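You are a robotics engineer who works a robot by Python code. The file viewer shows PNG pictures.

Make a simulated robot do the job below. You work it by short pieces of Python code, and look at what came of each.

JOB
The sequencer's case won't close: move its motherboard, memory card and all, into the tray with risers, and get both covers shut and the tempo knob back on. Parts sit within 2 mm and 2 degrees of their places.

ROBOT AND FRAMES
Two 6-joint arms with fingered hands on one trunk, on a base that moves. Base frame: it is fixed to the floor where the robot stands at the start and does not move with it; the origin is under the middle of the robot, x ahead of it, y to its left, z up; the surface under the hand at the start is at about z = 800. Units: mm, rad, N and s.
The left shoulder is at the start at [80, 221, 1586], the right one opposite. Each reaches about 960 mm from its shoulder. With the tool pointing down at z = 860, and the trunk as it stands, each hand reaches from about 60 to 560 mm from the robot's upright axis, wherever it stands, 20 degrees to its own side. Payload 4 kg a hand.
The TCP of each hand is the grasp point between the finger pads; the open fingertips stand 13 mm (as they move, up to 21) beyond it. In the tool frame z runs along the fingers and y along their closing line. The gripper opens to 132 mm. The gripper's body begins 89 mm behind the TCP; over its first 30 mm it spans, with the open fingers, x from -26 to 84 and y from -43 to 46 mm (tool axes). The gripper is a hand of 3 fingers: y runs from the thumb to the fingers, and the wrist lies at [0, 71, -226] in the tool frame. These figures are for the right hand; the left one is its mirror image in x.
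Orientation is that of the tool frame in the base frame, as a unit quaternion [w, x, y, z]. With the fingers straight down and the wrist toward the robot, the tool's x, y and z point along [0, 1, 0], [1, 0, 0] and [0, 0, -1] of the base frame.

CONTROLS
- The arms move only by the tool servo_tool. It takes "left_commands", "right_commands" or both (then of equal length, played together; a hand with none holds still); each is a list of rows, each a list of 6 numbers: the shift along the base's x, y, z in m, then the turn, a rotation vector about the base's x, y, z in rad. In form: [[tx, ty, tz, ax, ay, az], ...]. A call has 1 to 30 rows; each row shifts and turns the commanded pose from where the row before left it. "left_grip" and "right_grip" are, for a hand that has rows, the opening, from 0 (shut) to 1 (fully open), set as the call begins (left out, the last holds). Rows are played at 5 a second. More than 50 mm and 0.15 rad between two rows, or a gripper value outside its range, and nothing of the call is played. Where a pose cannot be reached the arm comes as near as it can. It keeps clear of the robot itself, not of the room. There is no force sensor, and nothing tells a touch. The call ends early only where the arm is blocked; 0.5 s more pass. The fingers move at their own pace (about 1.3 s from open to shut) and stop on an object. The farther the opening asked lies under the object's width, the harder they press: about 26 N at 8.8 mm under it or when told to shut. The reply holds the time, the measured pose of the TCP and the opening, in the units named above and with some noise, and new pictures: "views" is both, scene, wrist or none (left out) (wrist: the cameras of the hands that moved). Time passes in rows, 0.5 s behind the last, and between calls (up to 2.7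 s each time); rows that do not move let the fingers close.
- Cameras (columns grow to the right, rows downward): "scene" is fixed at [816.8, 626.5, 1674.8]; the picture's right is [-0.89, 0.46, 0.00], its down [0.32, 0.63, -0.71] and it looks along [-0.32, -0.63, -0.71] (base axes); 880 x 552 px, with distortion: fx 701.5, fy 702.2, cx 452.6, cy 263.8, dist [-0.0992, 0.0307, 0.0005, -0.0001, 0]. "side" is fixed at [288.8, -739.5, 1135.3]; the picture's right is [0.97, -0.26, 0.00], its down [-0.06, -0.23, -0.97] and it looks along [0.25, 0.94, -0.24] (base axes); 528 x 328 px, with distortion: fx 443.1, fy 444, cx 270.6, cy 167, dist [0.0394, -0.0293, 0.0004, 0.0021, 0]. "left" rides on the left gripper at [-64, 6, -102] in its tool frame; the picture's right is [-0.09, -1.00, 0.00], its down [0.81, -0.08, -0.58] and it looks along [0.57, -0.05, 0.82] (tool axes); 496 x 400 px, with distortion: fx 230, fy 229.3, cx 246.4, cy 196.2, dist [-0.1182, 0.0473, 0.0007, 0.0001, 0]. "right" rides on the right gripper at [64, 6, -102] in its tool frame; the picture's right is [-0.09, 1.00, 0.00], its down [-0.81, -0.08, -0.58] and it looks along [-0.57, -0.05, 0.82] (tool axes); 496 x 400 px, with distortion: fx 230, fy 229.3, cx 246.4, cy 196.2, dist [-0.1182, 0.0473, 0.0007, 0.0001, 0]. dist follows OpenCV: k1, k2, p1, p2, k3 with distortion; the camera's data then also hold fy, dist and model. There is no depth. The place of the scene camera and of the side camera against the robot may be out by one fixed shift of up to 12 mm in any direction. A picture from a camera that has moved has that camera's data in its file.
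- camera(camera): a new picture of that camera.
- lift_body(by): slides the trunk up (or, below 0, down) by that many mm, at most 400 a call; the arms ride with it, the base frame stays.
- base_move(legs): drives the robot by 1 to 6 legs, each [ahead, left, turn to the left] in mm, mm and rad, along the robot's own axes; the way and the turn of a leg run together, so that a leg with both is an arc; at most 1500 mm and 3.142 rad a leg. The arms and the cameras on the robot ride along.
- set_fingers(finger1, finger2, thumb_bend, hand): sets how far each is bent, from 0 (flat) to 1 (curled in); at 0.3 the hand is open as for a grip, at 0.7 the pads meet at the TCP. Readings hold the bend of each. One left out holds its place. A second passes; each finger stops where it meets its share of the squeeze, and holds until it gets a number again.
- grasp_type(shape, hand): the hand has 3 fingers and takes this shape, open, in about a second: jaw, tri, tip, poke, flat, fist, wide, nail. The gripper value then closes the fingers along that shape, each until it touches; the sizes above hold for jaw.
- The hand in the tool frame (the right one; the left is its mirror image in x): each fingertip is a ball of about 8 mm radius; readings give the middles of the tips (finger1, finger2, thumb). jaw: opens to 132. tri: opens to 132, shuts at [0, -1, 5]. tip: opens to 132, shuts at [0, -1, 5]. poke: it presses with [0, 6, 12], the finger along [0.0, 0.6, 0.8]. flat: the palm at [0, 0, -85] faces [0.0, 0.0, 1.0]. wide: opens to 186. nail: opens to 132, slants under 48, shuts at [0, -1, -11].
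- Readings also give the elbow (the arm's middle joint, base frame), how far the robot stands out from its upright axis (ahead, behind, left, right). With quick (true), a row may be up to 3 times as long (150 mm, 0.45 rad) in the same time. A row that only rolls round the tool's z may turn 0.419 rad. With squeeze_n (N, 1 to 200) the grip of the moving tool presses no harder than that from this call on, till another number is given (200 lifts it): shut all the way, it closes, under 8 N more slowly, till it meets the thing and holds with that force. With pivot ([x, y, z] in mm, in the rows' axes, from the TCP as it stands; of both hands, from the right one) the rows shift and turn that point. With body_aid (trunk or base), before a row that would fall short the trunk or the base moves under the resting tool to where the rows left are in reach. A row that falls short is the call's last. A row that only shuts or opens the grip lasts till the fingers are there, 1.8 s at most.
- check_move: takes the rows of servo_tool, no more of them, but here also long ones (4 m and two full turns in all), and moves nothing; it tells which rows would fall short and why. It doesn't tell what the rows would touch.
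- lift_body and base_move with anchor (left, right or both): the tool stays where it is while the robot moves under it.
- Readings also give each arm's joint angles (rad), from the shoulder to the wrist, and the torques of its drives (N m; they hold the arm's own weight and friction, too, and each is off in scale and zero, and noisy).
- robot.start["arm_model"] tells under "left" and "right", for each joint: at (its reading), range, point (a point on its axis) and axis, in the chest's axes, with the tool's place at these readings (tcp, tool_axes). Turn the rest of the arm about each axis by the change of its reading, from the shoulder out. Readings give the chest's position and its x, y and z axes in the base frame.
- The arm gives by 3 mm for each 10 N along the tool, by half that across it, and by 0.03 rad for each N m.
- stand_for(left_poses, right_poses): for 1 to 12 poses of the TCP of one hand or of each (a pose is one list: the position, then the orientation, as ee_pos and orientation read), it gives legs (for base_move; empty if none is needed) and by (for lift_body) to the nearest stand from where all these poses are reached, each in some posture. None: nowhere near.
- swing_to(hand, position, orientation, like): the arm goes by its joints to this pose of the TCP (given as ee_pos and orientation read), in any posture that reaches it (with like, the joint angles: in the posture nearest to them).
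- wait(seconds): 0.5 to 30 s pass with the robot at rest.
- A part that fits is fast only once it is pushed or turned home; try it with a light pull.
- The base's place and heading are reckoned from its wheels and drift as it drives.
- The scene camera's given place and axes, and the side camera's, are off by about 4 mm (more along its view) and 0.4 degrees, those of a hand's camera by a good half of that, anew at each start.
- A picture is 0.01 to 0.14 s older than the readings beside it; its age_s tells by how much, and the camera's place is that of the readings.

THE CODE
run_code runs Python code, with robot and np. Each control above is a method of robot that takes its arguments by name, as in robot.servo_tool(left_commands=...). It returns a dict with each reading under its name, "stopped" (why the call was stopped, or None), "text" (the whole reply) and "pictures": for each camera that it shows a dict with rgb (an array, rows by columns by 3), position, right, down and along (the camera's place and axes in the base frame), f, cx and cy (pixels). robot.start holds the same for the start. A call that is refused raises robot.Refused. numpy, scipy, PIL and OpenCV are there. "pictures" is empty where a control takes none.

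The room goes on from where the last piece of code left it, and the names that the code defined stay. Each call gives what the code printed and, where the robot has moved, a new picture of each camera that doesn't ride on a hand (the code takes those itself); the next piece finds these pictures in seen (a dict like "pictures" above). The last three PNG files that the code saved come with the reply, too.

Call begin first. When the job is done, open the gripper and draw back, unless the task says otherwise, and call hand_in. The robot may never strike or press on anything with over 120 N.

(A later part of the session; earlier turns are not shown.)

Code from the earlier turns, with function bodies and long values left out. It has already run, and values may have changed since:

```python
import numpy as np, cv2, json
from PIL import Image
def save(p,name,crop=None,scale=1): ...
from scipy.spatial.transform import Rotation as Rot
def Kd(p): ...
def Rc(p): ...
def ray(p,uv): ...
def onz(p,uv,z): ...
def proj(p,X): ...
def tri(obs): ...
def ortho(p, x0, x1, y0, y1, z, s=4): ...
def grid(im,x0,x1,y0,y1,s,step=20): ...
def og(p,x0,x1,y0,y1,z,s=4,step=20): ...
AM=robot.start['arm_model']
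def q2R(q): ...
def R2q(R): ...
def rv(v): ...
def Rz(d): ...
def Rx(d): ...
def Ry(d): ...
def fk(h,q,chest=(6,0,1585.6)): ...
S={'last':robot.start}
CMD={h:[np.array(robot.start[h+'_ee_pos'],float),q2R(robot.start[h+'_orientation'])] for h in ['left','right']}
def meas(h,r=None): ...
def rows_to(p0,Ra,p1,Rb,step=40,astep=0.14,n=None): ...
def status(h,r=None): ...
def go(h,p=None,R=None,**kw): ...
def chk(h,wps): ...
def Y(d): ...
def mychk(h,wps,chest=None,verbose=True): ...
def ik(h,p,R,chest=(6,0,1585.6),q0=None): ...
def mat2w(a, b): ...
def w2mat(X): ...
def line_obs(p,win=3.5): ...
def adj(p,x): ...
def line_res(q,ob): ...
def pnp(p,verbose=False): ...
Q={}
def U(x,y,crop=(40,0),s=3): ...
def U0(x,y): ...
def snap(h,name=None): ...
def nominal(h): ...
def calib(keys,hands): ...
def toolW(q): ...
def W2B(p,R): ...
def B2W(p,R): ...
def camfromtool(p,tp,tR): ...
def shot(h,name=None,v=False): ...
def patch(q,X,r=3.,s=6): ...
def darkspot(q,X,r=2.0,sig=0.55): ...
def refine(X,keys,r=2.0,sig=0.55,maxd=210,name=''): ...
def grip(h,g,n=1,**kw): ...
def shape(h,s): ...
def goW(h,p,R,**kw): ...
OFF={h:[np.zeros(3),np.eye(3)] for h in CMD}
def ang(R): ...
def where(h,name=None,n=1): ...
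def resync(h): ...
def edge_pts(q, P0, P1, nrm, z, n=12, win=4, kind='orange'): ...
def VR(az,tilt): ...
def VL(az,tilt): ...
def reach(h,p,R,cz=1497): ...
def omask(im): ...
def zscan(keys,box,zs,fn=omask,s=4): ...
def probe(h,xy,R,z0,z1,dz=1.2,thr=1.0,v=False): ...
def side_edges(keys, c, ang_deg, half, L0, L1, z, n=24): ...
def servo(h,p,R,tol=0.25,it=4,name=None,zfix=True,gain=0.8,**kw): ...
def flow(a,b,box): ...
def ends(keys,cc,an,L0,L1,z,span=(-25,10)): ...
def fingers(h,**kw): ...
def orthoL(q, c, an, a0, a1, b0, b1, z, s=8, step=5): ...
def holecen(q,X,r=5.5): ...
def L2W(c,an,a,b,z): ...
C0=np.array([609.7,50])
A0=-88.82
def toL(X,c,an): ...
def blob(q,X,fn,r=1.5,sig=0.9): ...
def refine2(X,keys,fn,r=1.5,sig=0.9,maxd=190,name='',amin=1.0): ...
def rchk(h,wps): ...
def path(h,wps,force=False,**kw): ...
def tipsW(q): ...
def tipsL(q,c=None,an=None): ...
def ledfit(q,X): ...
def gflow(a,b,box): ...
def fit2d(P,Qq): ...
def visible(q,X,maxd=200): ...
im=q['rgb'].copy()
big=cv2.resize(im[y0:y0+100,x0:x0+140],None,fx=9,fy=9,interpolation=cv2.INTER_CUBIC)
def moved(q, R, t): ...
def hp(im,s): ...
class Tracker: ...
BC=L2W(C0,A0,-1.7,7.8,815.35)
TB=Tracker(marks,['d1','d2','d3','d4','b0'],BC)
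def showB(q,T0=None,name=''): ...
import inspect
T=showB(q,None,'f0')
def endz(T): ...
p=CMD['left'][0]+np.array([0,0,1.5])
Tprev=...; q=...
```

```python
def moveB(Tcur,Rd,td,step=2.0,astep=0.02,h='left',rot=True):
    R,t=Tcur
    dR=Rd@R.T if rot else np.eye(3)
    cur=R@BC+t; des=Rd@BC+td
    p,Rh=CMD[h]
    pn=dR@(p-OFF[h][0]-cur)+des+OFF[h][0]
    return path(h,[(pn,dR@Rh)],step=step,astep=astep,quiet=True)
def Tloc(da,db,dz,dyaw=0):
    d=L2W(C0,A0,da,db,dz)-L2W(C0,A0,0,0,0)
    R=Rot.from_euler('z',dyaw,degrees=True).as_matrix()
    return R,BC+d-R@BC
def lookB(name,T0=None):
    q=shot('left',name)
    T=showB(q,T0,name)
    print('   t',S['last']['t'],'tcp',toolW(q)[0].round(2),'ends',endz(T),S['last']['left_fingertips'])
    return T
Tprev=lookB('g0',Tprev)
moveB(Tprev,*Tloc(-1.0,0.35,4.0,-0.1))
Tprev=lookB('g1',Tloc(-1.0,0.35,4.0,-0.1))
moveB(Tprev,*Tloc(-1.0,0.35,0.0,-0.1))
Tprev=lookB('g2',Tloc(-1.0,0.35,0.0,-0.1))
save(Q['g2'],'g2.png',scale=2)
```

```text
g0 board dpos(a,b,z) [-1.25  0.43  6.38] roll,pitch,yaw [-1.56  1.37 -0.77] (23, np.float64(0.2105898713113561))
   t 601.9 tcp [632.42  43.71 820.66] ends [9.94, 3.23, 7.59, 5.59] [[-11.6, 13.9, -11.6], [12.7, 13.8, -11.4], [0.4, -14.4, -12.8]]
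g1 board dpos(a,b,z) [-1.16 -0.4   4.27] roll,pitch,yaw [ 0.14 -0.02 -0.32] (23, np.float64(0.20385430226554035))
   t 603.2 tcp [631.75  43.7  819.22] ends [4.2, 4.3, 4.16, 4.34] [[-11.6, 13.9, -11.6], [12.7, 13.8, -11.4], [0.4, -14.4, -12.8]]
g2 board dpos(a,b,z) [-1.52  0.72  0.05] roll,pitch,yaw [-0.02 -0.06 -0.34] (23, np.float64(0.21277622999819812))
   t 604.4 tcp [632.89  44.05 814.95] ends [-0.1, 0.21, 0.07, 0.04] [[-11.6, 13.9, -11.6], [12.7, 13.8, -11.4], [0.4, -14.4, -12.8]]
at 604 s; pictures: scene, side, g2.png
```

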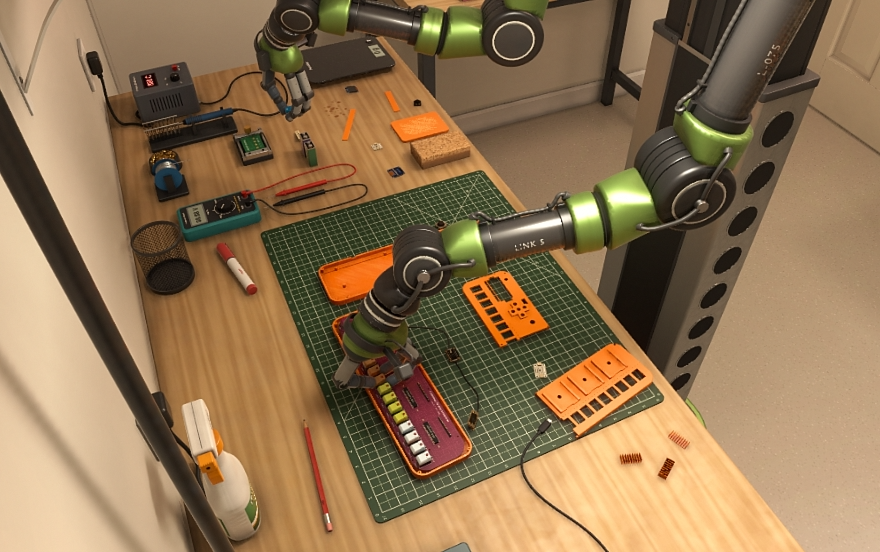

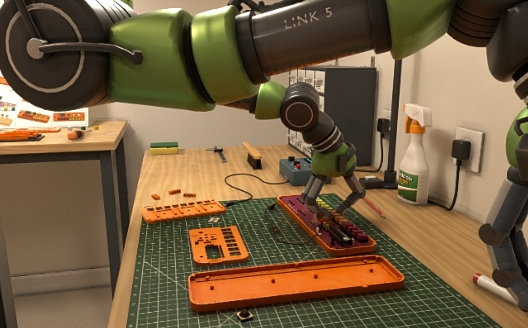

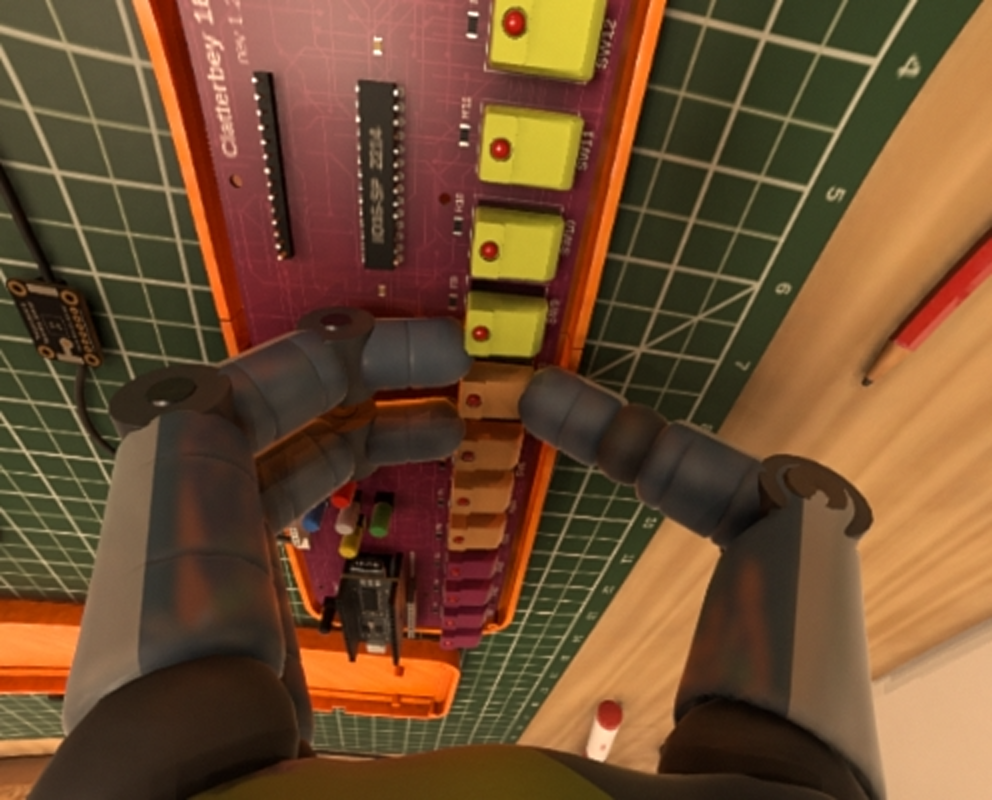

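```python
q=Q['g2']
tp,tR=toolW(q)
def hitx(u,v,x):
    d=ray(q,u,v)
    if isinstance(d,tuple): d=d[1]
    o=tR.T@(np.array(q['position'])-tp); dd=tR.T@d
    s=(x-o[0])/dd[0]
    return (o+s*dd).round(1)
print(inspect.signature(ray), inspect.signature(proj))
print('distal joint',hitx(168,160,-21),'mid joint',hitx(85,197,-22))
# draw encoder shaft and finger tips
im=np.array(q['rgb']).copy()
big=cv2.resize(im,None,fx=4,fy=4,interpolation=cv2.INTER_CUBIC)
for P in [L2W(C0,A0,31-1.5,-25+0.7,837),L2W(C0,A0,31-1.5,-25+0.7,822)]+list(tipsW(q)):
    u=np.array(proj(q,P)).ravel()
    cv2.circle(big,(int(u[0]*4+1.5),int(u[1]*4+1.5)),5,(0,255,255),-1)
Image.fromarray(big[500:1400,400:1400]).save('t.png')
print([k for k in Q.keys()])
```

```text
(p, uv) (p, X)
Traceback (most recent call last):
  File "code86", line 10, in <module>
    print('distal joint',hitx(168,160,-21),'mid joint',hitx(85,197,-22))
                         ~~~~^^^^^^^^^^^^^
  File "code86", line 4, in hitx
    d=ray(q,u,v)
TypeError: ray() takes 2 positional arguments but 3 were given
at 604 s; pictures: none, as the robot has not moved
```

```python
def hitx(u,v,x):
    d=np.array(ray(q,(u,v))).ravel()[-3:]
    o=tR.T@(np.array(q['position'])-tp); dd=tR.T@d
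    s=(x-o[0])/dd[0]
    return (o+s*dd).round(1)
print('distal joint',hitx(168,160,-21),'mid joint',hitx(85,197,-22))
im=np.array(q['rgb']).copy()
big=cv2.resize(im,None,fx=4,fy=4,interpolation=cv2.INTER_CUBIC)
for P in [L2W(C0,A0,31-1.5,-25+0.7,837),L2W(C0,A0,31-1.5,-25+0.7,822)]+list(tipsW(q)):
    u=np.array(proj(q,P)).ravel()
    cv2.circle(big,(int(u[0]*4+1.5),int(u[1]*4+1.5)),5,(0,255,255),-1)
Image.fromarray(big[500:1400,400:1400]).save('t.png')
print([k for k in Q.keys()])
for k in ['b1','b2','d0','pre']:
    print(k,toolW(Q[k])[0].round(1))
```

```text
distal joint [-21.   33.5 -18.5] mid joint [-22.   50.6 -48. ]
['t1', 'l1', 's0', 's1', 's2', 's3', 'v1', 'v2', 'c1', 'c2', 'c3', 'c4', 'c6', 'c7', 'r1', 'k0', 'k1', 'k2', 'k3', 'k4', 'k5', 'k6', 'k7', 'k8', 'm0', 'm1', 'm2', 'm3', 'm4', 'm5', 'm6', 'm7', 'm8', 'n0', 'n1', 'n2', 'n3', 'g_knob', 'knob_air', 'sh0', 'sh1', 'cvR_pre', 'cvR_g', 'cvR_air', 'u1', 'u2', 'cvR_low', 'cvR_mat0', 'cvR_mat1', 'cvR_mat2', 'cm0', 'cm1', 'cm2', 'cm3', 'cn0', 'cn1', 'co0', 'co1', 'cp0', 'cp1', 'cq0', 'cq1', 'cq2', 'cr0', 'b0', 'b1', 'b2', 'b3', 'cvL_g', 'cl0', 'd0', 'd1', 'd2', 'd3', 'd4', 'd5', 'pre', 'bg', 'e0', 'e1', 'e2', 'f0', 'f1', 'f2', 'f3', 'f4', 'f5', 'f6', 'g0', 'g1', 'g2']
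b1 [596.5  -1.6 862.8]
b2 [596.6  67.3 861.7]
d0 [640.5 159.5 863.1]
pre [632.5  43.4 814.6]
at 604 s; pictures: t.png
```

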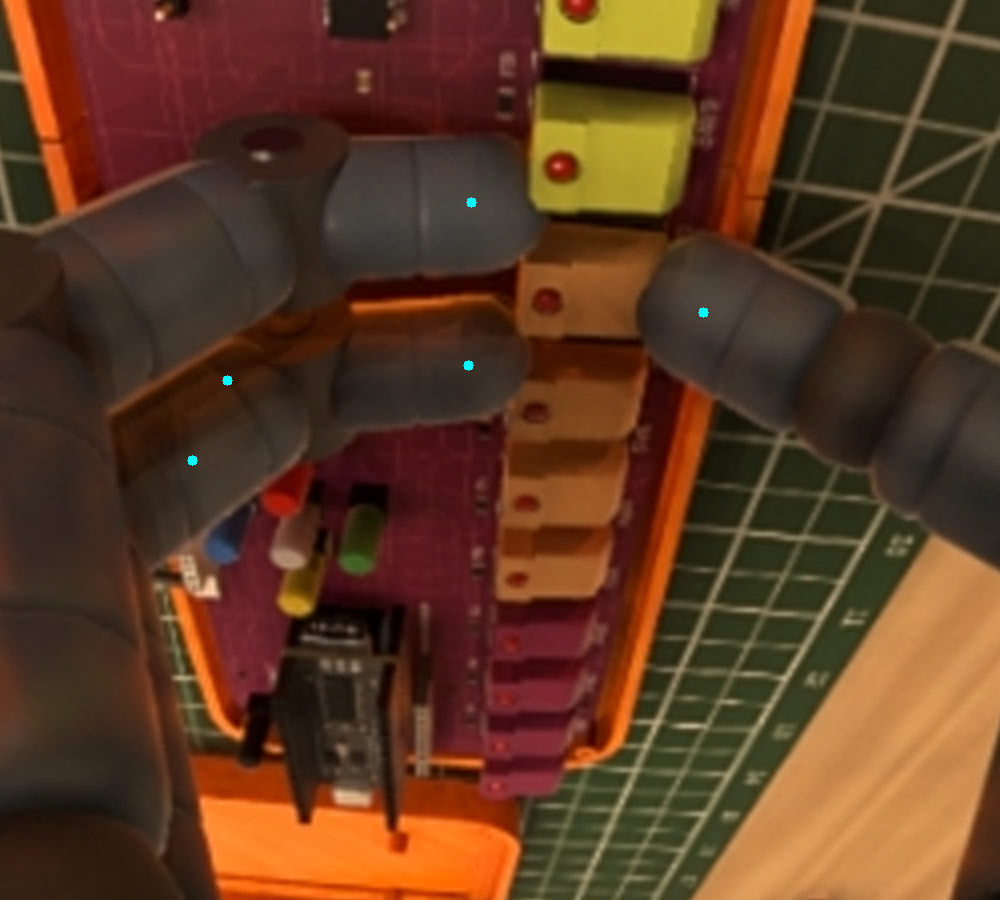

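```python
moveB(Tprev,*Tloc(-1.2,0.5,6.0,-0.2))
Tprev=lookB('g3',Tloc(-1.2,0.5,6.0,-0.2))
for i in range(3):
    r=robot.wait(seconds=4); S['last']=r
    Tprev=lookB('g%d'%(4+i),Tprev)
```

```text
g3 board dpos(a,b,z) [-0.41  0.25  6.01] roll,pitch,yaw [0.05 0.2  0.32] (23, np.float64(0.2277096319521803))
   t 605.6 tcp [632.43  43.06 820.92] ends [6.49, 5.51, 5.96, 6.03] [[-11.6, 13.9, -11.6], [12.7, 13.8, -11.4], [0.4, -14.4, -12.8]]
g4 board dpos(a,b,z) [-0.5   0.24  5.93] roll,pitch,yaw [0.03 0.2  0.33] (23, np.float64(0.22990930210474403))
   t 609.9 tcp [632.43  43.15 820.85] ends [6.42, 5.43, 5.9, 5.94] [[-11.6, 13.9, -11.6], [12.7, 13.8, -11.4], [0.4, -14.4, -12.8]]
g5 board dpos(a,b,z) [-0.26  0.19  5.92] roll,pitch,yaw [-0.9  -0.56  0.83] (22, np.float64(0.1737206760110297))
   t 614.2 tcp [632.42  43.15 820.85] ends [4.68, 7.41, 6.66, 5.51] [[-12.2, 14.0, -10.8], [12.2, 14.0, -12.0], [0.1, -15.2, -11.8]]
g6 board dpos(a,b,z) [-0.28  0.18  5.91] roll,pitch,yaw [-0.92 -0.57  0.83] (22, np.float64(0.17661117108836777))
   t 618.5 tcp [632.42  43.17 820.83] ends [4.65, 7.43, 6.67, 5.49] [[-12.2, 14.0, -10.8], [12.2, 14.0, -12.0], [0.1, -15.2, -11.8]]
at 619 s; pictures: scene, side
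```

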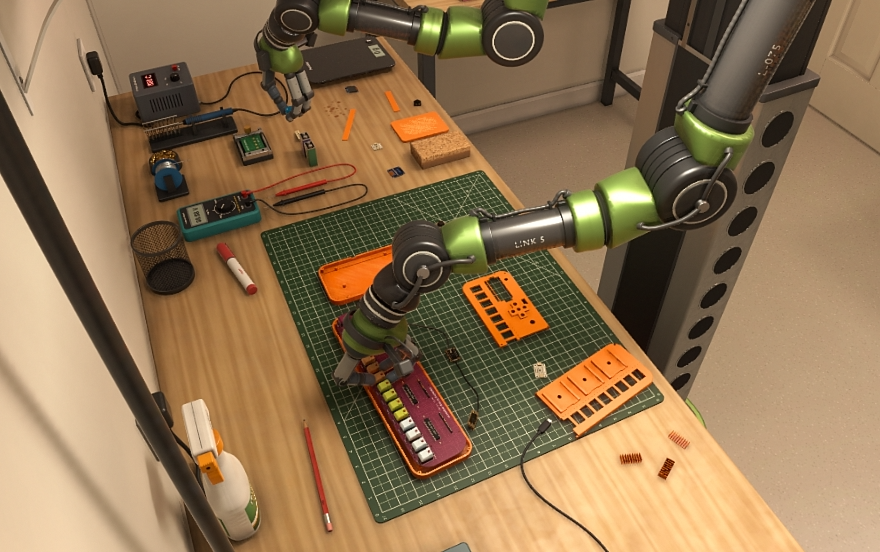

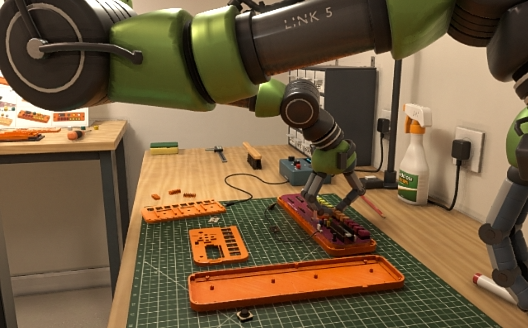

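```python
moveB(Tprev,*Tloc(-1.0,0.4,3.5,-0.1))
Tprev=lookB('h0',Tloc(-1.0,0.4,3.5,-0.1))
for sq in (13,10,8):
    grip('left',0,6,squeeze_n=sq)
    Tprev=lookB('h%d'%sq,Tprev)
    if min(endz(Tprev))<0.5: break
```

```text
h0 board dpos(a,b,z) [-0.66  0.65  3.69] roll,pitch,yaw [ 0.01  0.23 -0.23] (23, np.float64(0.19704310734987018))
   t 619.6 tcp [632.71  43.27 818.7 ] ends [4.25, 3.12, 3.67, 3.68] [[-12.2, 14.0, -10.8], [12.2, 14.0, -12.0], [0.1, -15.2, -11.8]]
left g 0.00 w 12.4 [[-12.2, 14.0, -10.8], [11.5, 13.9, -10.6], [0.1, -15.2, -11.8]] [0.72, 0.72, 0.53] None
h13 board dpos(a,b,z) [-0.89  0.53  3.52] roll,pitch,yaw [ 0.24  1.13 -0.4 ] (24, np.float64(0.243357794136287))
   t 621.2 tcp [632.66  43.33 818.68] ends [6.28, 0.7, 3.31, 3.6] [[-12.2, 14.0, -10.8], [11.5, 13.9, -10.6], [0.1, -15.2, -11.8]]
left g 0.00 w 12.3 [[-12.2, 14.0, -10.8], [11.5, 13.9, -10.6], [0.1, -15.2, -11.8]] [0.72, 0.72, 0.53] None
h10 board dpos(a,b,z) [-0.83  0.5   3.16] roll,pitch,yaw [ 0.47  0.46 -0.59] (21, np.float64(0.21890290590224026))
   t 623.0 tcp [632.64  43.34 818.67] ends [4.22, 1.96, 2.77, 3.36] [[-12.2, 14.0, -10.8], [11.5, 13.9, -10.6], [0.1, -15.2, -11.8]]
left g 0.00 w 12.4 [[-12.2, 14.0, -10.8], [11.5, 13.9, -10.6], [0.1, -15.2, -11.8]] [0.72, 0.72, 0.53] None
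h8 board dpos(a,b,z) [-0.82  0.65  3.22] roll,pitch,yaw [-0.18  0.43 -0.57] (22, np.float64(0.15873325372722036))
   t 624.6 tcp [632.65  43.34 818.67] ends [4.29, 2.19, 3.35, 3.12] [[-12.2, 14.0, -10.8], [11.5, 13.9, -10.6], [0.1, -15.2, -11.8]]
at 625 s; pictures: scene, side
```

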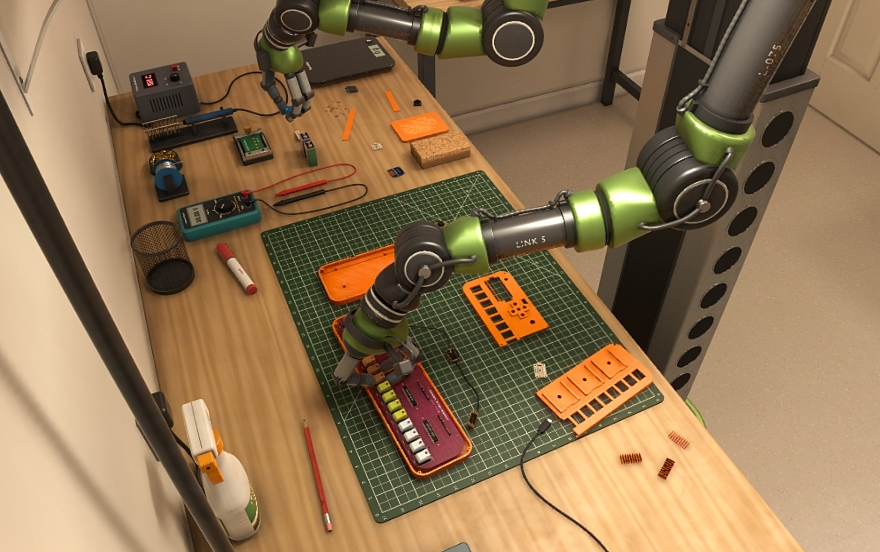

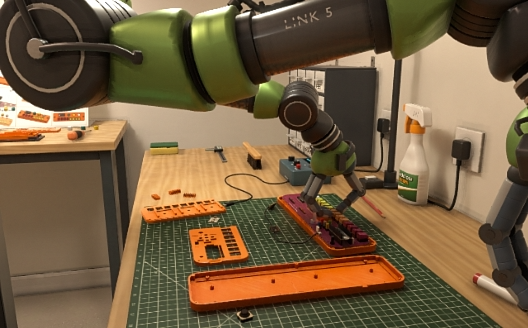

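```python
grip('left',0,8,squeeze_n=6)
Tprev=lookB('h6',Tprev)
if min(endz(Tprev))>0.5:
    grip('left',0,6,squeeze_n=10)
    Tprev=lookB('h10b',Tprev)
    grip('left',0,6,squeeze_n=14)
    Tprev=lookB('h14',Tprev)
    r=robot.wait(seconds=4); S['last']=r
    Tprev=lookB('h14',Tprev)
```

```text
left g 0.00 w 13.4 [[-12.2, 14.0, -10.8], [12.4, 15.6, -10.3], [0.1, -15.2, -11.8]] [0.72, 0.72, 0.52] None
h6 board dpos(a,b,z) [-0.97  0.83  3.25] roll,pitch,yaw [ 0.96  1.18 -0.77] (22, np.float64(0.17296181870226235))
   t 626.6 tcp [632.65  43.33 818.67] ends [6.04, 0.2, 2.45, 3.67] [[-12.2, 14.0, -10.8], [12.4, 15.6, -10.3], [0.1, -15.2, -11.8]]
at 627 s; pictures: scene, side
```

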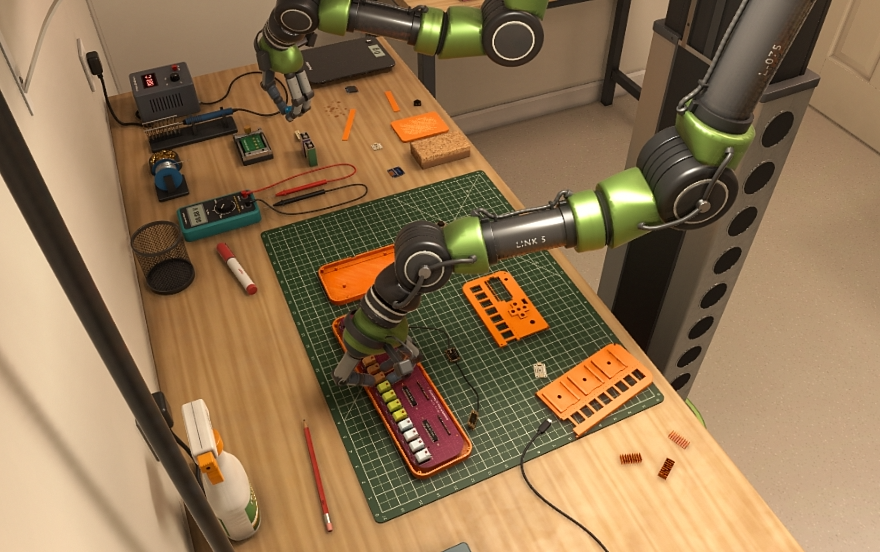

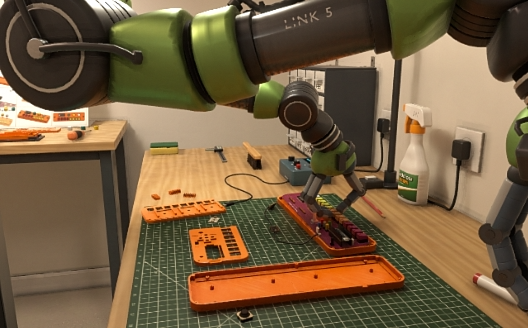

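```python
grip('left',0,6,squeeze_n=11)
grip('left',0,6,squeeze_n=16)
Tprev=lookB('h16',Tprev)
sc=robot.camera(camera='scene')['pictures']['scene']
im=og(sc,250,750,-480,260,802,1.6,50)
(im if isinstance(im,Image.Image) else Image.fromarray(np.asarray(im))).save('o.png')
for p,yaw,cz in [((600,80,1000),-178.7,1586),((580,110,1115),-178.7,1586),((500,-50,1115),-165,1586),((420,-200,1115),-155,1586),((400,-200,1080),-150,1586),((430,-210,1000),-125,1586),((460,-220,940),-105,1586),((460,-220,940),-105,1500),((490,-225,880),-92.4,1500),((494,-151,815),-92.4,1500),((494,-151,815),-92.4,1450),((490,-225,880),-92.4,1450)]:
    e,m,qq=reach('left',p,Y(yaw)@Rx(-1),cz); print(p,yaw,cz,round(e,2),round(m,2),np.round(qq,2))
```

```text
left g 0.00 w 12.5 [[-12.2, 14.0, -10.8], [11.8, 13.8, -11.3], [0.1, -15.2, -11.8]] [0.72, 0.72, 0.53] None
left g 0.00 w 12.1 [[-12.2, 14.0, -10.8], [11.8, 13.8, -11.3], [0.4, -14.7, -11.7]] [0.72, 0.72, 0.53] None
h16 board dpos(a,b,z) [-1.01  0.5   3.47] roll,pitch,yaw [-0.06  1.45 -0.29] (24, np.float64(0.14822661219812971))
   t 629.5 tcp [632.65  43.33 818.69] ends [7.06, -0.11, 3.48, 3.4] [[-12.2, 14.0, -10.8], [11.8, 13.8, -11.3], [0.4, -14.7, -11.7]]
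(600, 80, 1000) -178.7 1586 0.0 0.17 [-0.25 -0.03  0.    1.76 -0.19 -1.07 -2.83]
(580, 110, 1115) -178.7 1586 0.0 0.04 [-0.18 -0.03  0.    2.1  -0.13 -1.4  -2.96]
(500, -50, 1115) -165 1586 0.0 0.36 [-0.74 -0.01  0.    2.08 -0.56 -1.65 -2.31]
(420, -200, 1115) -155 1586 0.0 0.09 [-1.14  0.21  0.    1.81 -0.73 -1.92 -1.86]
(400, -200, 1080) -150 1586 0.0 0.08 [-1.18  0.18  0.    1.75 -0.72 -1.92 -1.7 ]
(430, -210, 1000) -125 1586 0.0 0.07 [-1.11  0.29  0.    1.36 -0.63 -1.94 -1.22]
(460, -220, 940) -105 1586 0.0 0.14 [-1.04  0.45  0.    0.93 -0.49 -1.87 -0.82]
(460, -220, 940) -105 1500 28.42 0.0 [-1.02  0.41  0.    1.2  -0.53 -2.01 -0.97]
(490, -225, 880) -92.4 1500 0.0 0.05 [-0.98  0.54  0.    0.87 -0.41 -1.95 -0.68]
(494, -151, 815) -92.4 1500 0.0 0.19 [-0.89  0.4   0.    0.9  -0.44 -1.82 -0.72]
(494, -151, 815) -92.4 1450 0.0 0.03 [-0.89  0.35  0.    1.13 -0.47 -1.98 -0.8 ]
(490, -225, 880) -92.4 1450 25.94 0.0 [-0.97  0.56  0.    0.93 -0.43 -2.01 -0.74]
at 630 s; pictures: scene, side, o.png
```

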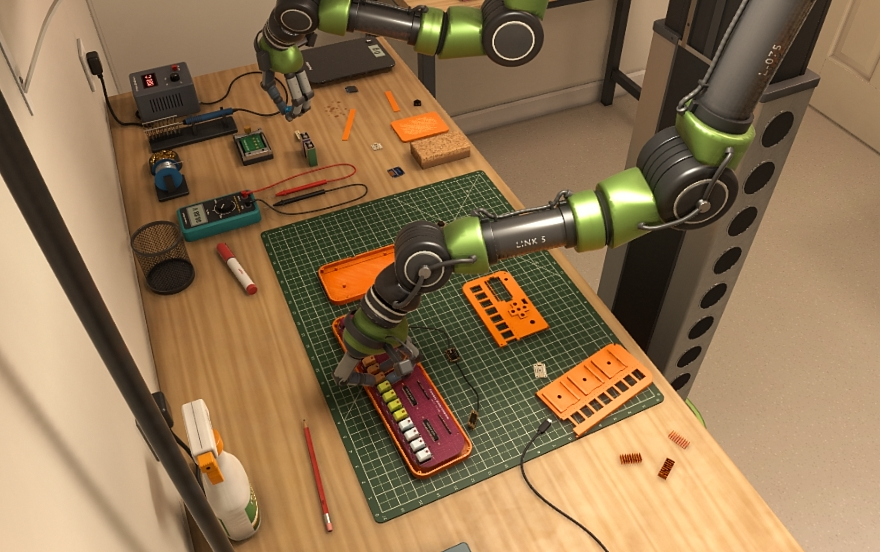

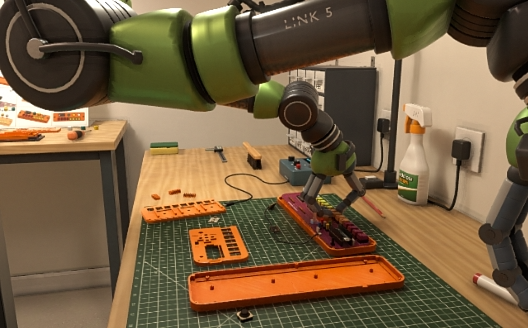

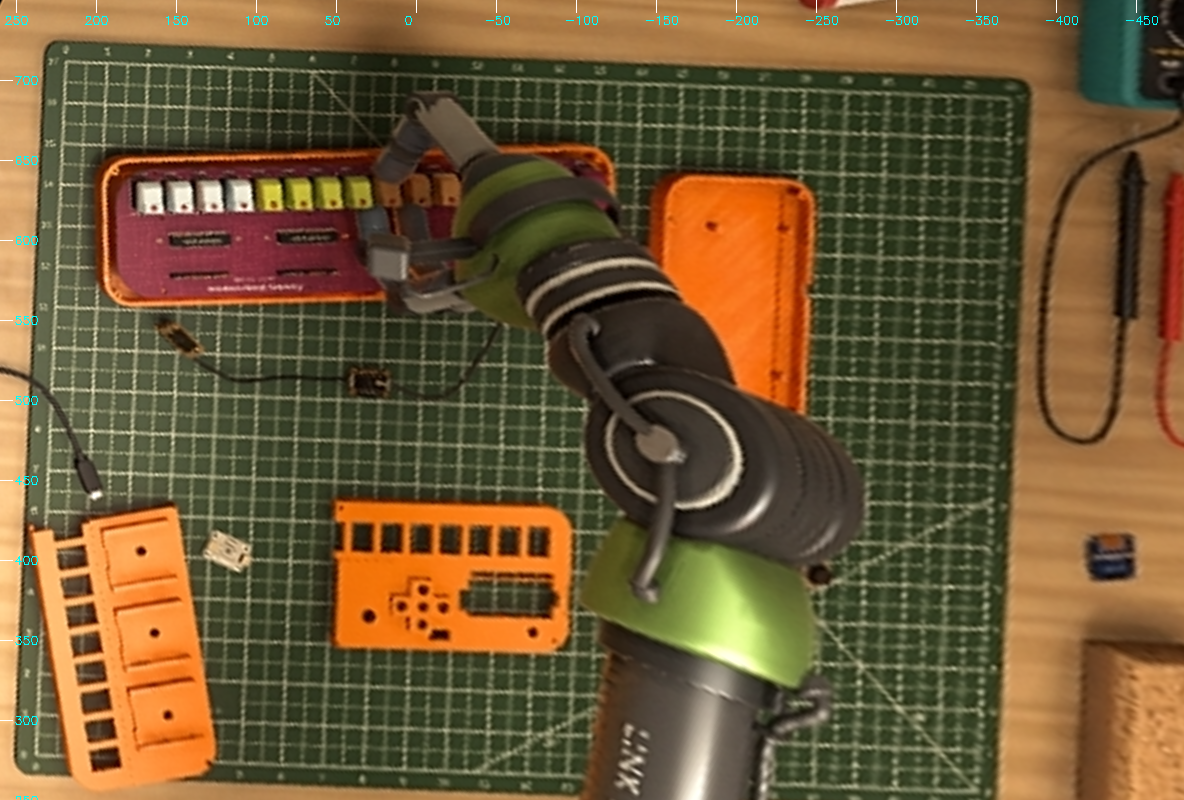

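```python
def reach2(h,p,R,cz,cy,cx=101):
    return reach(h,np.array(p,float)-np.array([cx-99,cy+49.5,0]),R,cz)
tests=[((420,-200,1115),-155),((420,-210,1060),-140),((430,-220,1000),-125),((460,-230,940),-105),((490,-230,880),-92.4),((494,-151,815),-92.4),
 ((545,-190,830),-92.4),((378,12,810),-182),((378,12,860),-182),((380,194,810),-169),((400,-195,830),-182.4),((400,-195,870),-182.4)]
for cy in (-52,-150,-220):
  for cz in (1586,1540,1500):
    print(cy,cz,[ (round(reach2('left',p,Y(yaw)@Rx(-1),cz,cy)[1],2) if reach2('left',p,Y(yaw)@Rx(-1),cz,cy)[0]<1 else 'X') for p,yaw in tests])
for cy in (-52,-150,-220):
  for cz in (1540,1500):
    print('right',cy,cz,[ (round(reach2('right',p,Y(yaw),cz,cy)[1],2) if reach2('right',p,Y(yaw),cz,cy)[0]<1 else 'X') for p,yaw in [((515,-199,838),-92.4),((515,-199,880),-92.4),((515,-199,838),0),((515,-199,838),90)]])
print(np.round(AM['right']['range'],2))
```

```text
-52 1586 [np.float64(0.09), np.float64(0.05), np.float64(0.07), np.float64(0.15), 'X', 'X', 'X', np.float64(0.82), np.float64(0.75), np.float64(0.08), np.float64(0.7), np.float64(0.7)]
-52 1540 ['X', 'X', 'X', np.float64(0.0), np.float64(0.22), np.float64(0.35), 'X', np.float64(0.76), np.float64(0.71), np.float64(0.04), np.float64(0.7), np.float64(0.71)]
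-52 1500 ['X', 'X', 'X', 'X', np.float64(0.05), np.float64(0.18), np.float64(0.34), np.float64(0.72), np.float64(0.6), np.float64(0.02), np.float64(0.71), np.float64(0.7)]
-150 1586 [np.float64(0.12), np.float64(0.08), np.float64(0.07), np.float64(0.08), np.float64(0.24), np.float64(0.45), np.float64(0.18), np.float64(0.6), np.float64(0.49), 'X', np.float64(0.83), np.float64(0.83)]
-150 1540 [np.float64(0.01), 'X', 'X', 'X', np.float64(0.08), np.float64(0.28), np.float64(0.33), np.float64(0.49), np.float64(0.41), 'X', np.float64(0.83), np.float64(0.83)]
-150 1500 ['X', 'X', 'X', 'X', 'X', np.float64(0.16), np.float64(0.19), np.float64(0.43), np.float64(0.36), 'X', np.float64(0.83), np.float64(0.77)]
-220 1586 [np.float64(0.19), np.float64(0.15), np.float64(0.13), np.float64(0.11), np.float64(0.22), np.float64(0.46), np.float64(0.48), 'X', 'X', np.float64(0.41), np.float64(0.89), np.float64(0.85)]
-220 1540 [np.float64(0.07), np.float64(0.04), np.float64(0.02), np.float64(0.0), np.float64(0.08), np.float64(0.32), np.float64(0.32), 'X', 'X', np.float64(0.33), np.float64(0.85), np.float64(0.77)]
-220 1500 ['X', 'X', 'X', 'X', 'X', np.float64(0.21), np.float64(0.2), 'X', 'X', np.float64(0.27), np.float64(0.77), np.float64(0.64)]
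right -52 1540 [np.float64(0.61), np.float64(0.52), 'X', np.float64(0.33)]
right -52 1500 [np.float64(0.52), np.float64(0.43), 'X', np.float64(0.23)]
right -150 1540 [np.float64(0.43), np.float64(0.4), np.float64(0.04), np.float64(0.23)]
right -150 1500 [np.float64(0.4), np.float64(0.38), 'X', np.float64(0.13)]
right -220 1540 [np.float64(0.4), np.float64(0.37), np.float64(0.12), np.float64(0.22)]
right -220 1500 [np.float64(0.37), np.float64(0.34), 'X', np.float64(0.1)]
[[-1.87  1.87]
 [-1.15  2.16]
 [ 0.    0.  ]
 [ 0.03  2.57]
 [-2.86  2.86]
 [-2.01  2.01]
 [-3.    3.  ]]
at 630 s; pictures: none, as the robot has not moved
```

```python
def relB(name):
    # track board using the last known pose in the hand as the guess
    global HB_
    q=shot('left',name); p,R=toolW(q)
    Rg=R@HB_[0]; tg=R@HB_[1]+p
    T=TB.fit(q,Rg,tg)
    if T is None: return None
    Rh=R.T@T[0]; th=R.T@(T[1]-p)
    d=np.degrees(Rot.from_matrix(Rh@HB0[0].T).as_rotvec()); dp=(Rh@GP+th)-(HB0[0]@GP+HB0[1])
    HB_=(Rh,th)
    w=Rot.from_matrix(T[0]@Rz(A0)).as_euler('ZYX',degrees=True)
    print(name,'t',S['last']['t'],'BC',np.round(T[0]@BC+T[1],1),'yaw,pitch,roll',np.round(w,2),'| in hand dpos',np.round(dp,2),'drot',np.round(d,2),'n',TB.last[0],'grid',q['ok'],'w',S['last']['left_grip_width'])
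    return T
GP=L2W(C0,A0,8,22.3,826)
p,R=toolW(Q['h16']); HB0=(R.T@Tprev[0],R.T@(Tprev[1]-p)); HB_=HB0
moveB(Tprev,*Tloc(-1.0,0.4,10,0))
Tprev=relB('i0')
moveB(Tprev,*Tloc(-1.0,0.4,30,0),step=5)
Tprev=relB('i1')
save(Q['i1'],'i1.png',scale=2)
```

```text
i0 t 631.2 BC [618.   53.5 825.5] yaw,pitch,roll [-88.65   0.09  -0.26] | in hand dpos [ 0.03 -0.03  0.17] drot [-0.03 -0.27 -0.  ] n 22 grid True w 12.1
i1 t 632.8 BC [618.9  52.8 845.4] yaw,pitch,roll [-88.68   0.13  -0.2 ] | in hand dpos [ 0.03 -0.03  0.15] drot [ 0.02 -0.33  0.03] n 22 grid True w 12.1
at 633 s; pictures: scene, side, i1.png
```

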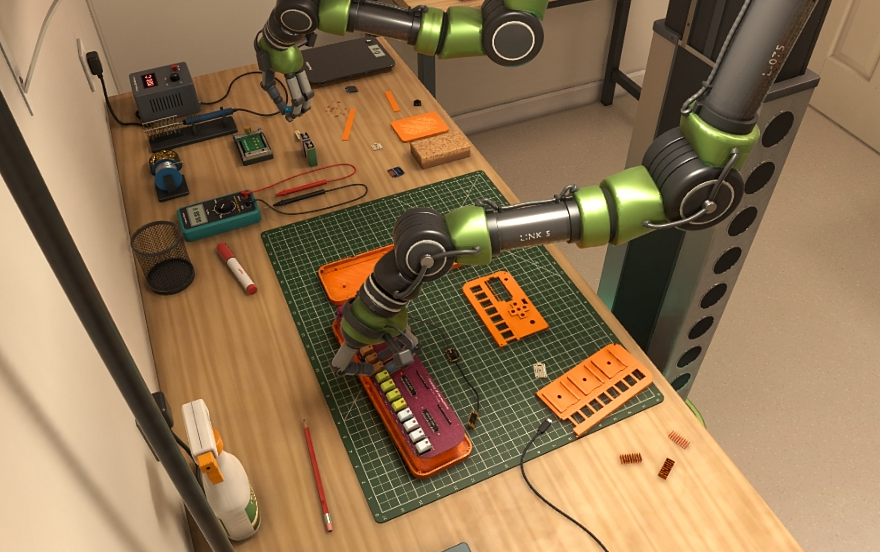

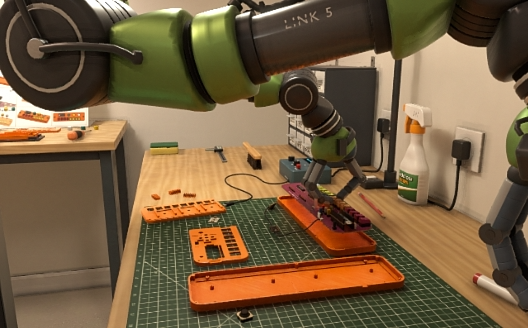

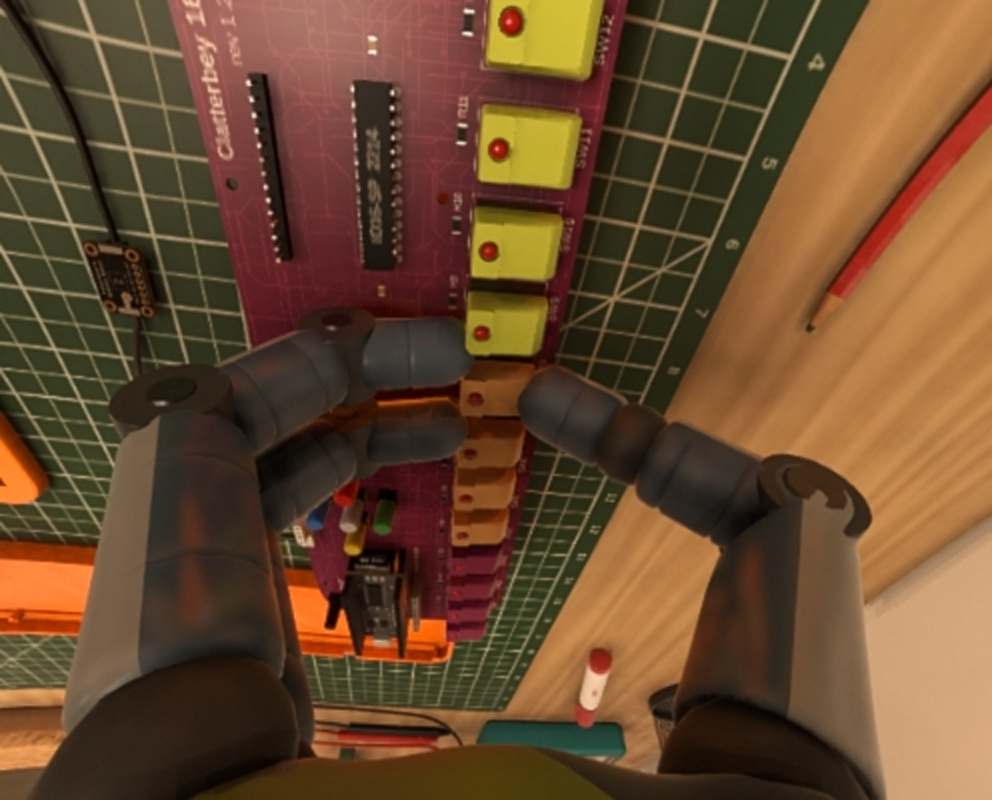

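```python
def body(by):
    z0=S['last']['chest position'][2]
    r=robot.lift_body(by=float(by)); S['last']=r
    dz=r['chest position'][2]-z0
    for h in CMD: CMD[h][0]=CMD[h][0]+np.array([0,0,dz])
    print('chest',r['chest position'],r['trunk travel left (down, up)'] if 'trunk travel left (down, up)' in r else '',r['stopped'])
    return r
print([k for k in S['last'].keys()])
path('left',[(CMD['left'][0]+np.array([-25,20,10]),CMD['left'][1])],step=6,quiet=True)
Tprev=relB('i2')
body(40)
Tprev=relB('i3')
body(38)
Tprev=relB('i4')
save(Q['i4'],'i4.png',scale=2)
```

```text
['stopped', 'text', 't', 'left_ee_pos', 'left_orientation', 'left_grip_width', 'left_shape', 'left_bend', 'left_fingertips', 'left_joint angles', 'left_joint torques', 'left_elbow', 'right_ee_pos', 'right_orientation', 'right_grip_width', 'right_shape', 'right_bend', 'right_fingertips', 'right_joint angles', 'right_joint torques', 'right_elbow', "left joints allow a turn about the tool's z of", 'trunk travel left (down, up)', 'robot x, y, heading', 'stands out', 'chest position', 'chest axes', 'pictures']
i2 t 634.7 BC [593.7  72.9 855.9] yaw,pitch,roll [-88.19  -0.56  -0.3 ] | in hand dpos [-0.1   0.13  0.3 ] drot [-0.03  0.31 -0.47] n 25 grid True w 11.4
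chest [100.0, -51.8, 1545.9] [-799.0, 41.0] None
i3 t 636.0 BC [593.9  72.8 895.3] yaw,pitch,roll [-88.22  -0.44  -0.13] | in hand dpos [-0.1   0.11  0.26] drot [ 0.13  0.23 -0.45] n 24 grid True w 11.4
chest [100.8, -52.1, 1584.5] [-837.0, 3.0] None
i4 t 637.5 BC [593.5  72.9 933.7] yaw,pitch,roll [-88.22  -0.51  -0.07] | in hand dpos [-0.1   0.12  0.27] drot [ 0.14  0.24 -0.45] n 24 grid True w 11.4
at 638 s; pictures: scene, side, i4.png
```

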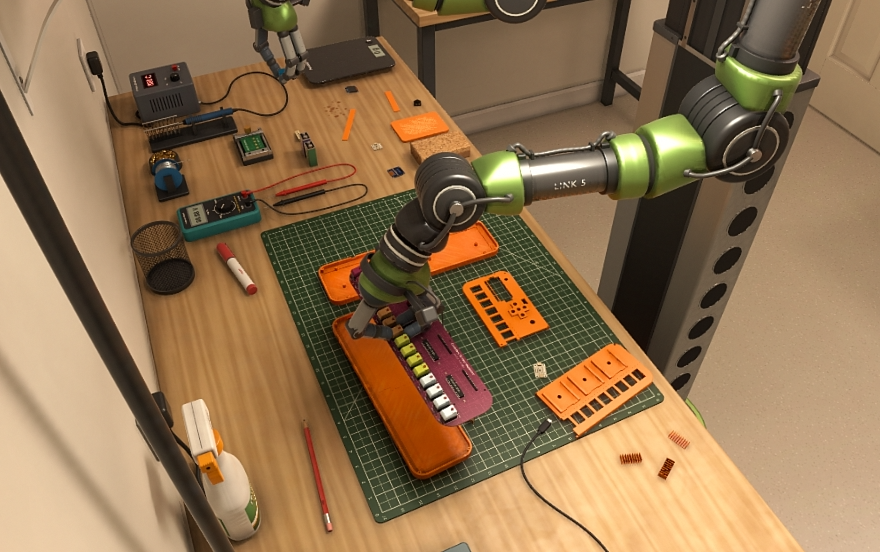

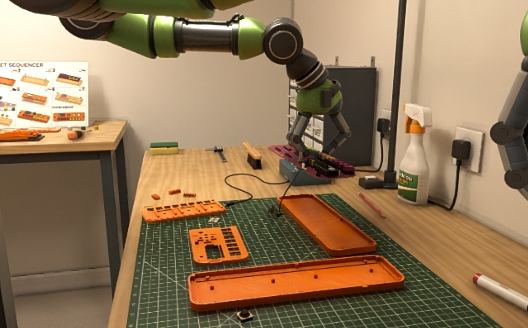

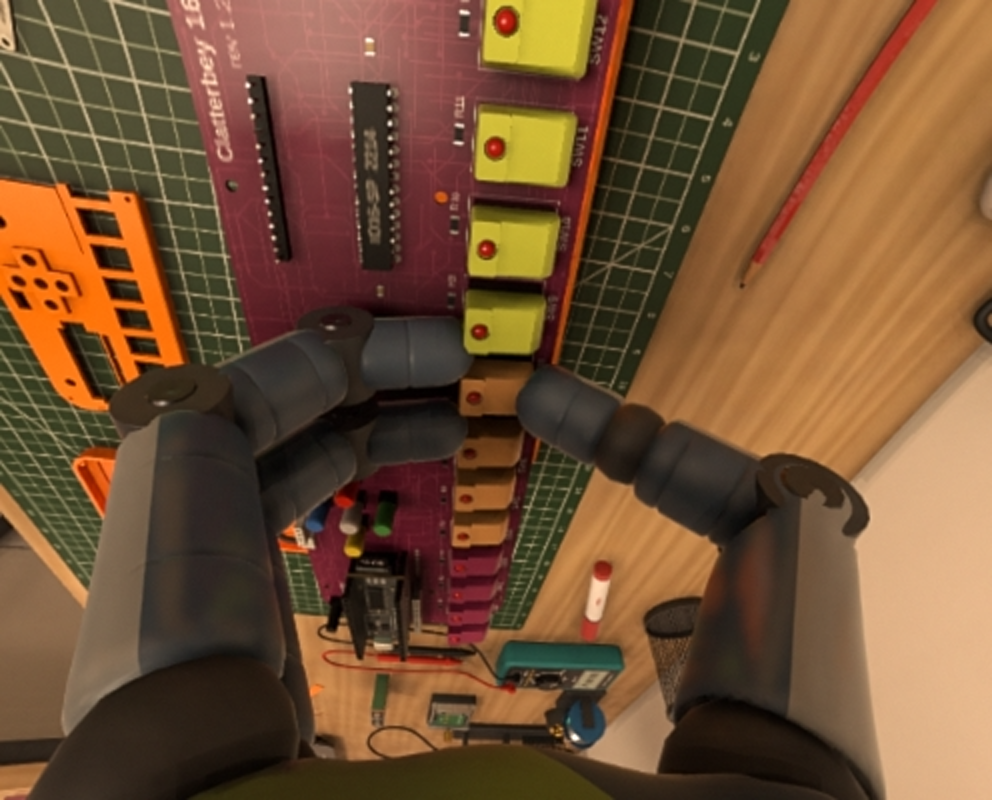

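```python
path('left',[(CMD['left'][0]+np.array([-12,20,60]),CMD['left'][1])],step=8,quiet=True)
Tprev=relB('i5')
path('left',[(CMD['left'][0]+np.array([-8,15,50]),CMD['left'][1])],step=8,quiet=True)
Tprev=relB('i6')
sd=robot.camera(camera='side')['pictures']['side']
save(sd,'sd.png',crop=(200,40,400,260),scale=4)
```

```text
i5 t 640.3 BC [581.7  93.  994. ] yaw,pitch,roll [-88.59  -0.33  -0.61] | in hand dpos [-0.06 -0.1   0.35] drot [-0.37  0.05 -0.12] n 22 grid True w 10.9
i6 t 642.6 BC [ 574.9  106.9 1043.3] yaw,pitch,roll [-88.53  -0.13   0.28] | in hand dpos [-0.11 -0.02  0.14] drot [ 0.62 -0.02 -0.17] n 24 grid True w 11.5
at 643 s; pictures: scene, side, sd.png
```

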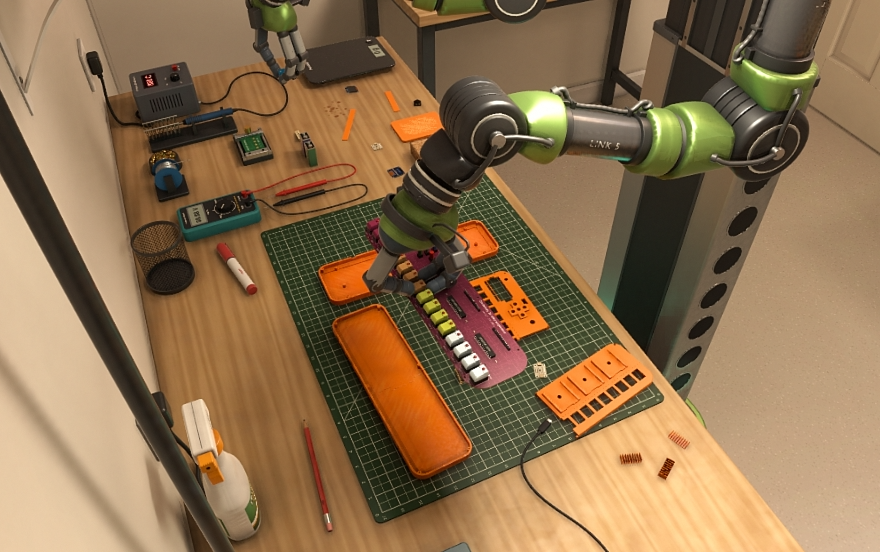

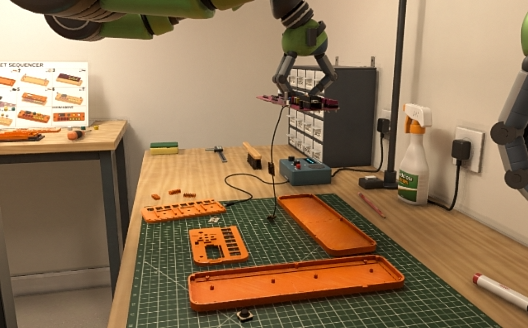

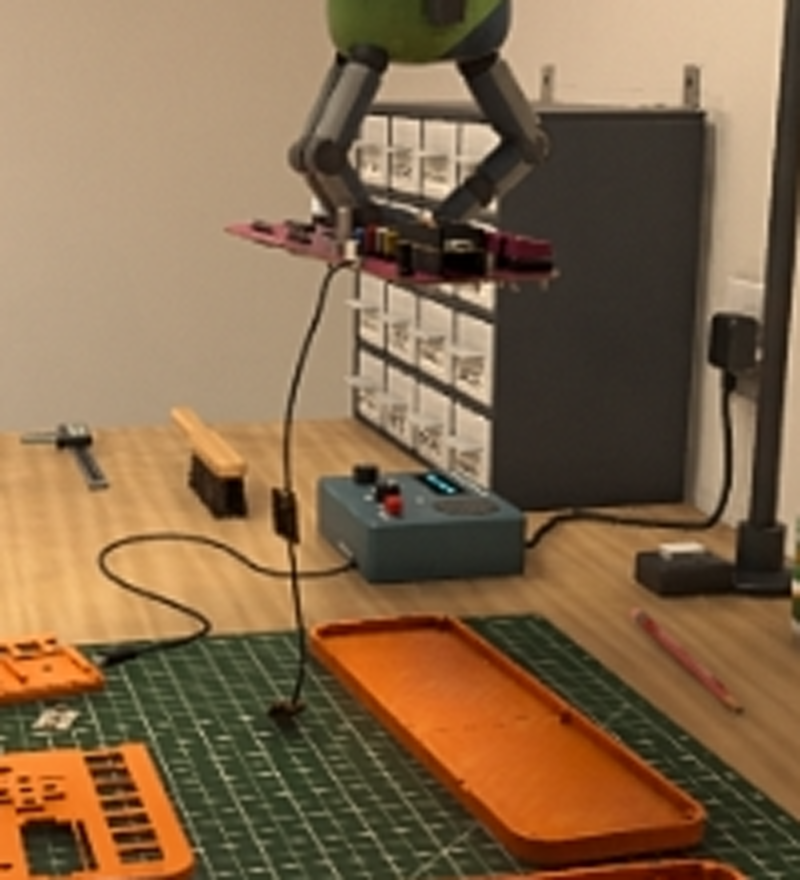

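```python
path('left',[(CMD['left'][0]+np.array([-5,0,35]),CMD['left'][1])],step=6,quiet=True)
path('left',[(CMD['left'][0]+np.array([-10,-25,35]),CMD['left'][1])],step=6,quiet=True)
Tprev=relB('i7')
sd=robot.camera(camera='side')['pictures']['side']
save(sd,'sd.png',crop=(200,20,400,260),scale=4)
print(CMD['left'][0],S['last']['left_fingertips'],S['last']['left_joint angles'])
```

```text
no grid fit
i7 t 647.1 BC [ 561.7   81.2 1114.4] yaw,pitch,roll [-88.47  -0.13   0.38] | in hand dpos [-0.12 -0.01  0.24] drot [ 0.59 -0.11 -0.15] n 22 grid False w 11.5
[ 574.11546396   74.02844524 1113.99453119] [[-12.2, 14.0, -10.8], [11.8, 13.8, -11.3], [0.4, -14.7, -11.7]] [-0.281, -0.063, 0.0, 2.136, -0.18, -1.374, -2.838]
at 649 s; pictures: scene, side, sd.png
```

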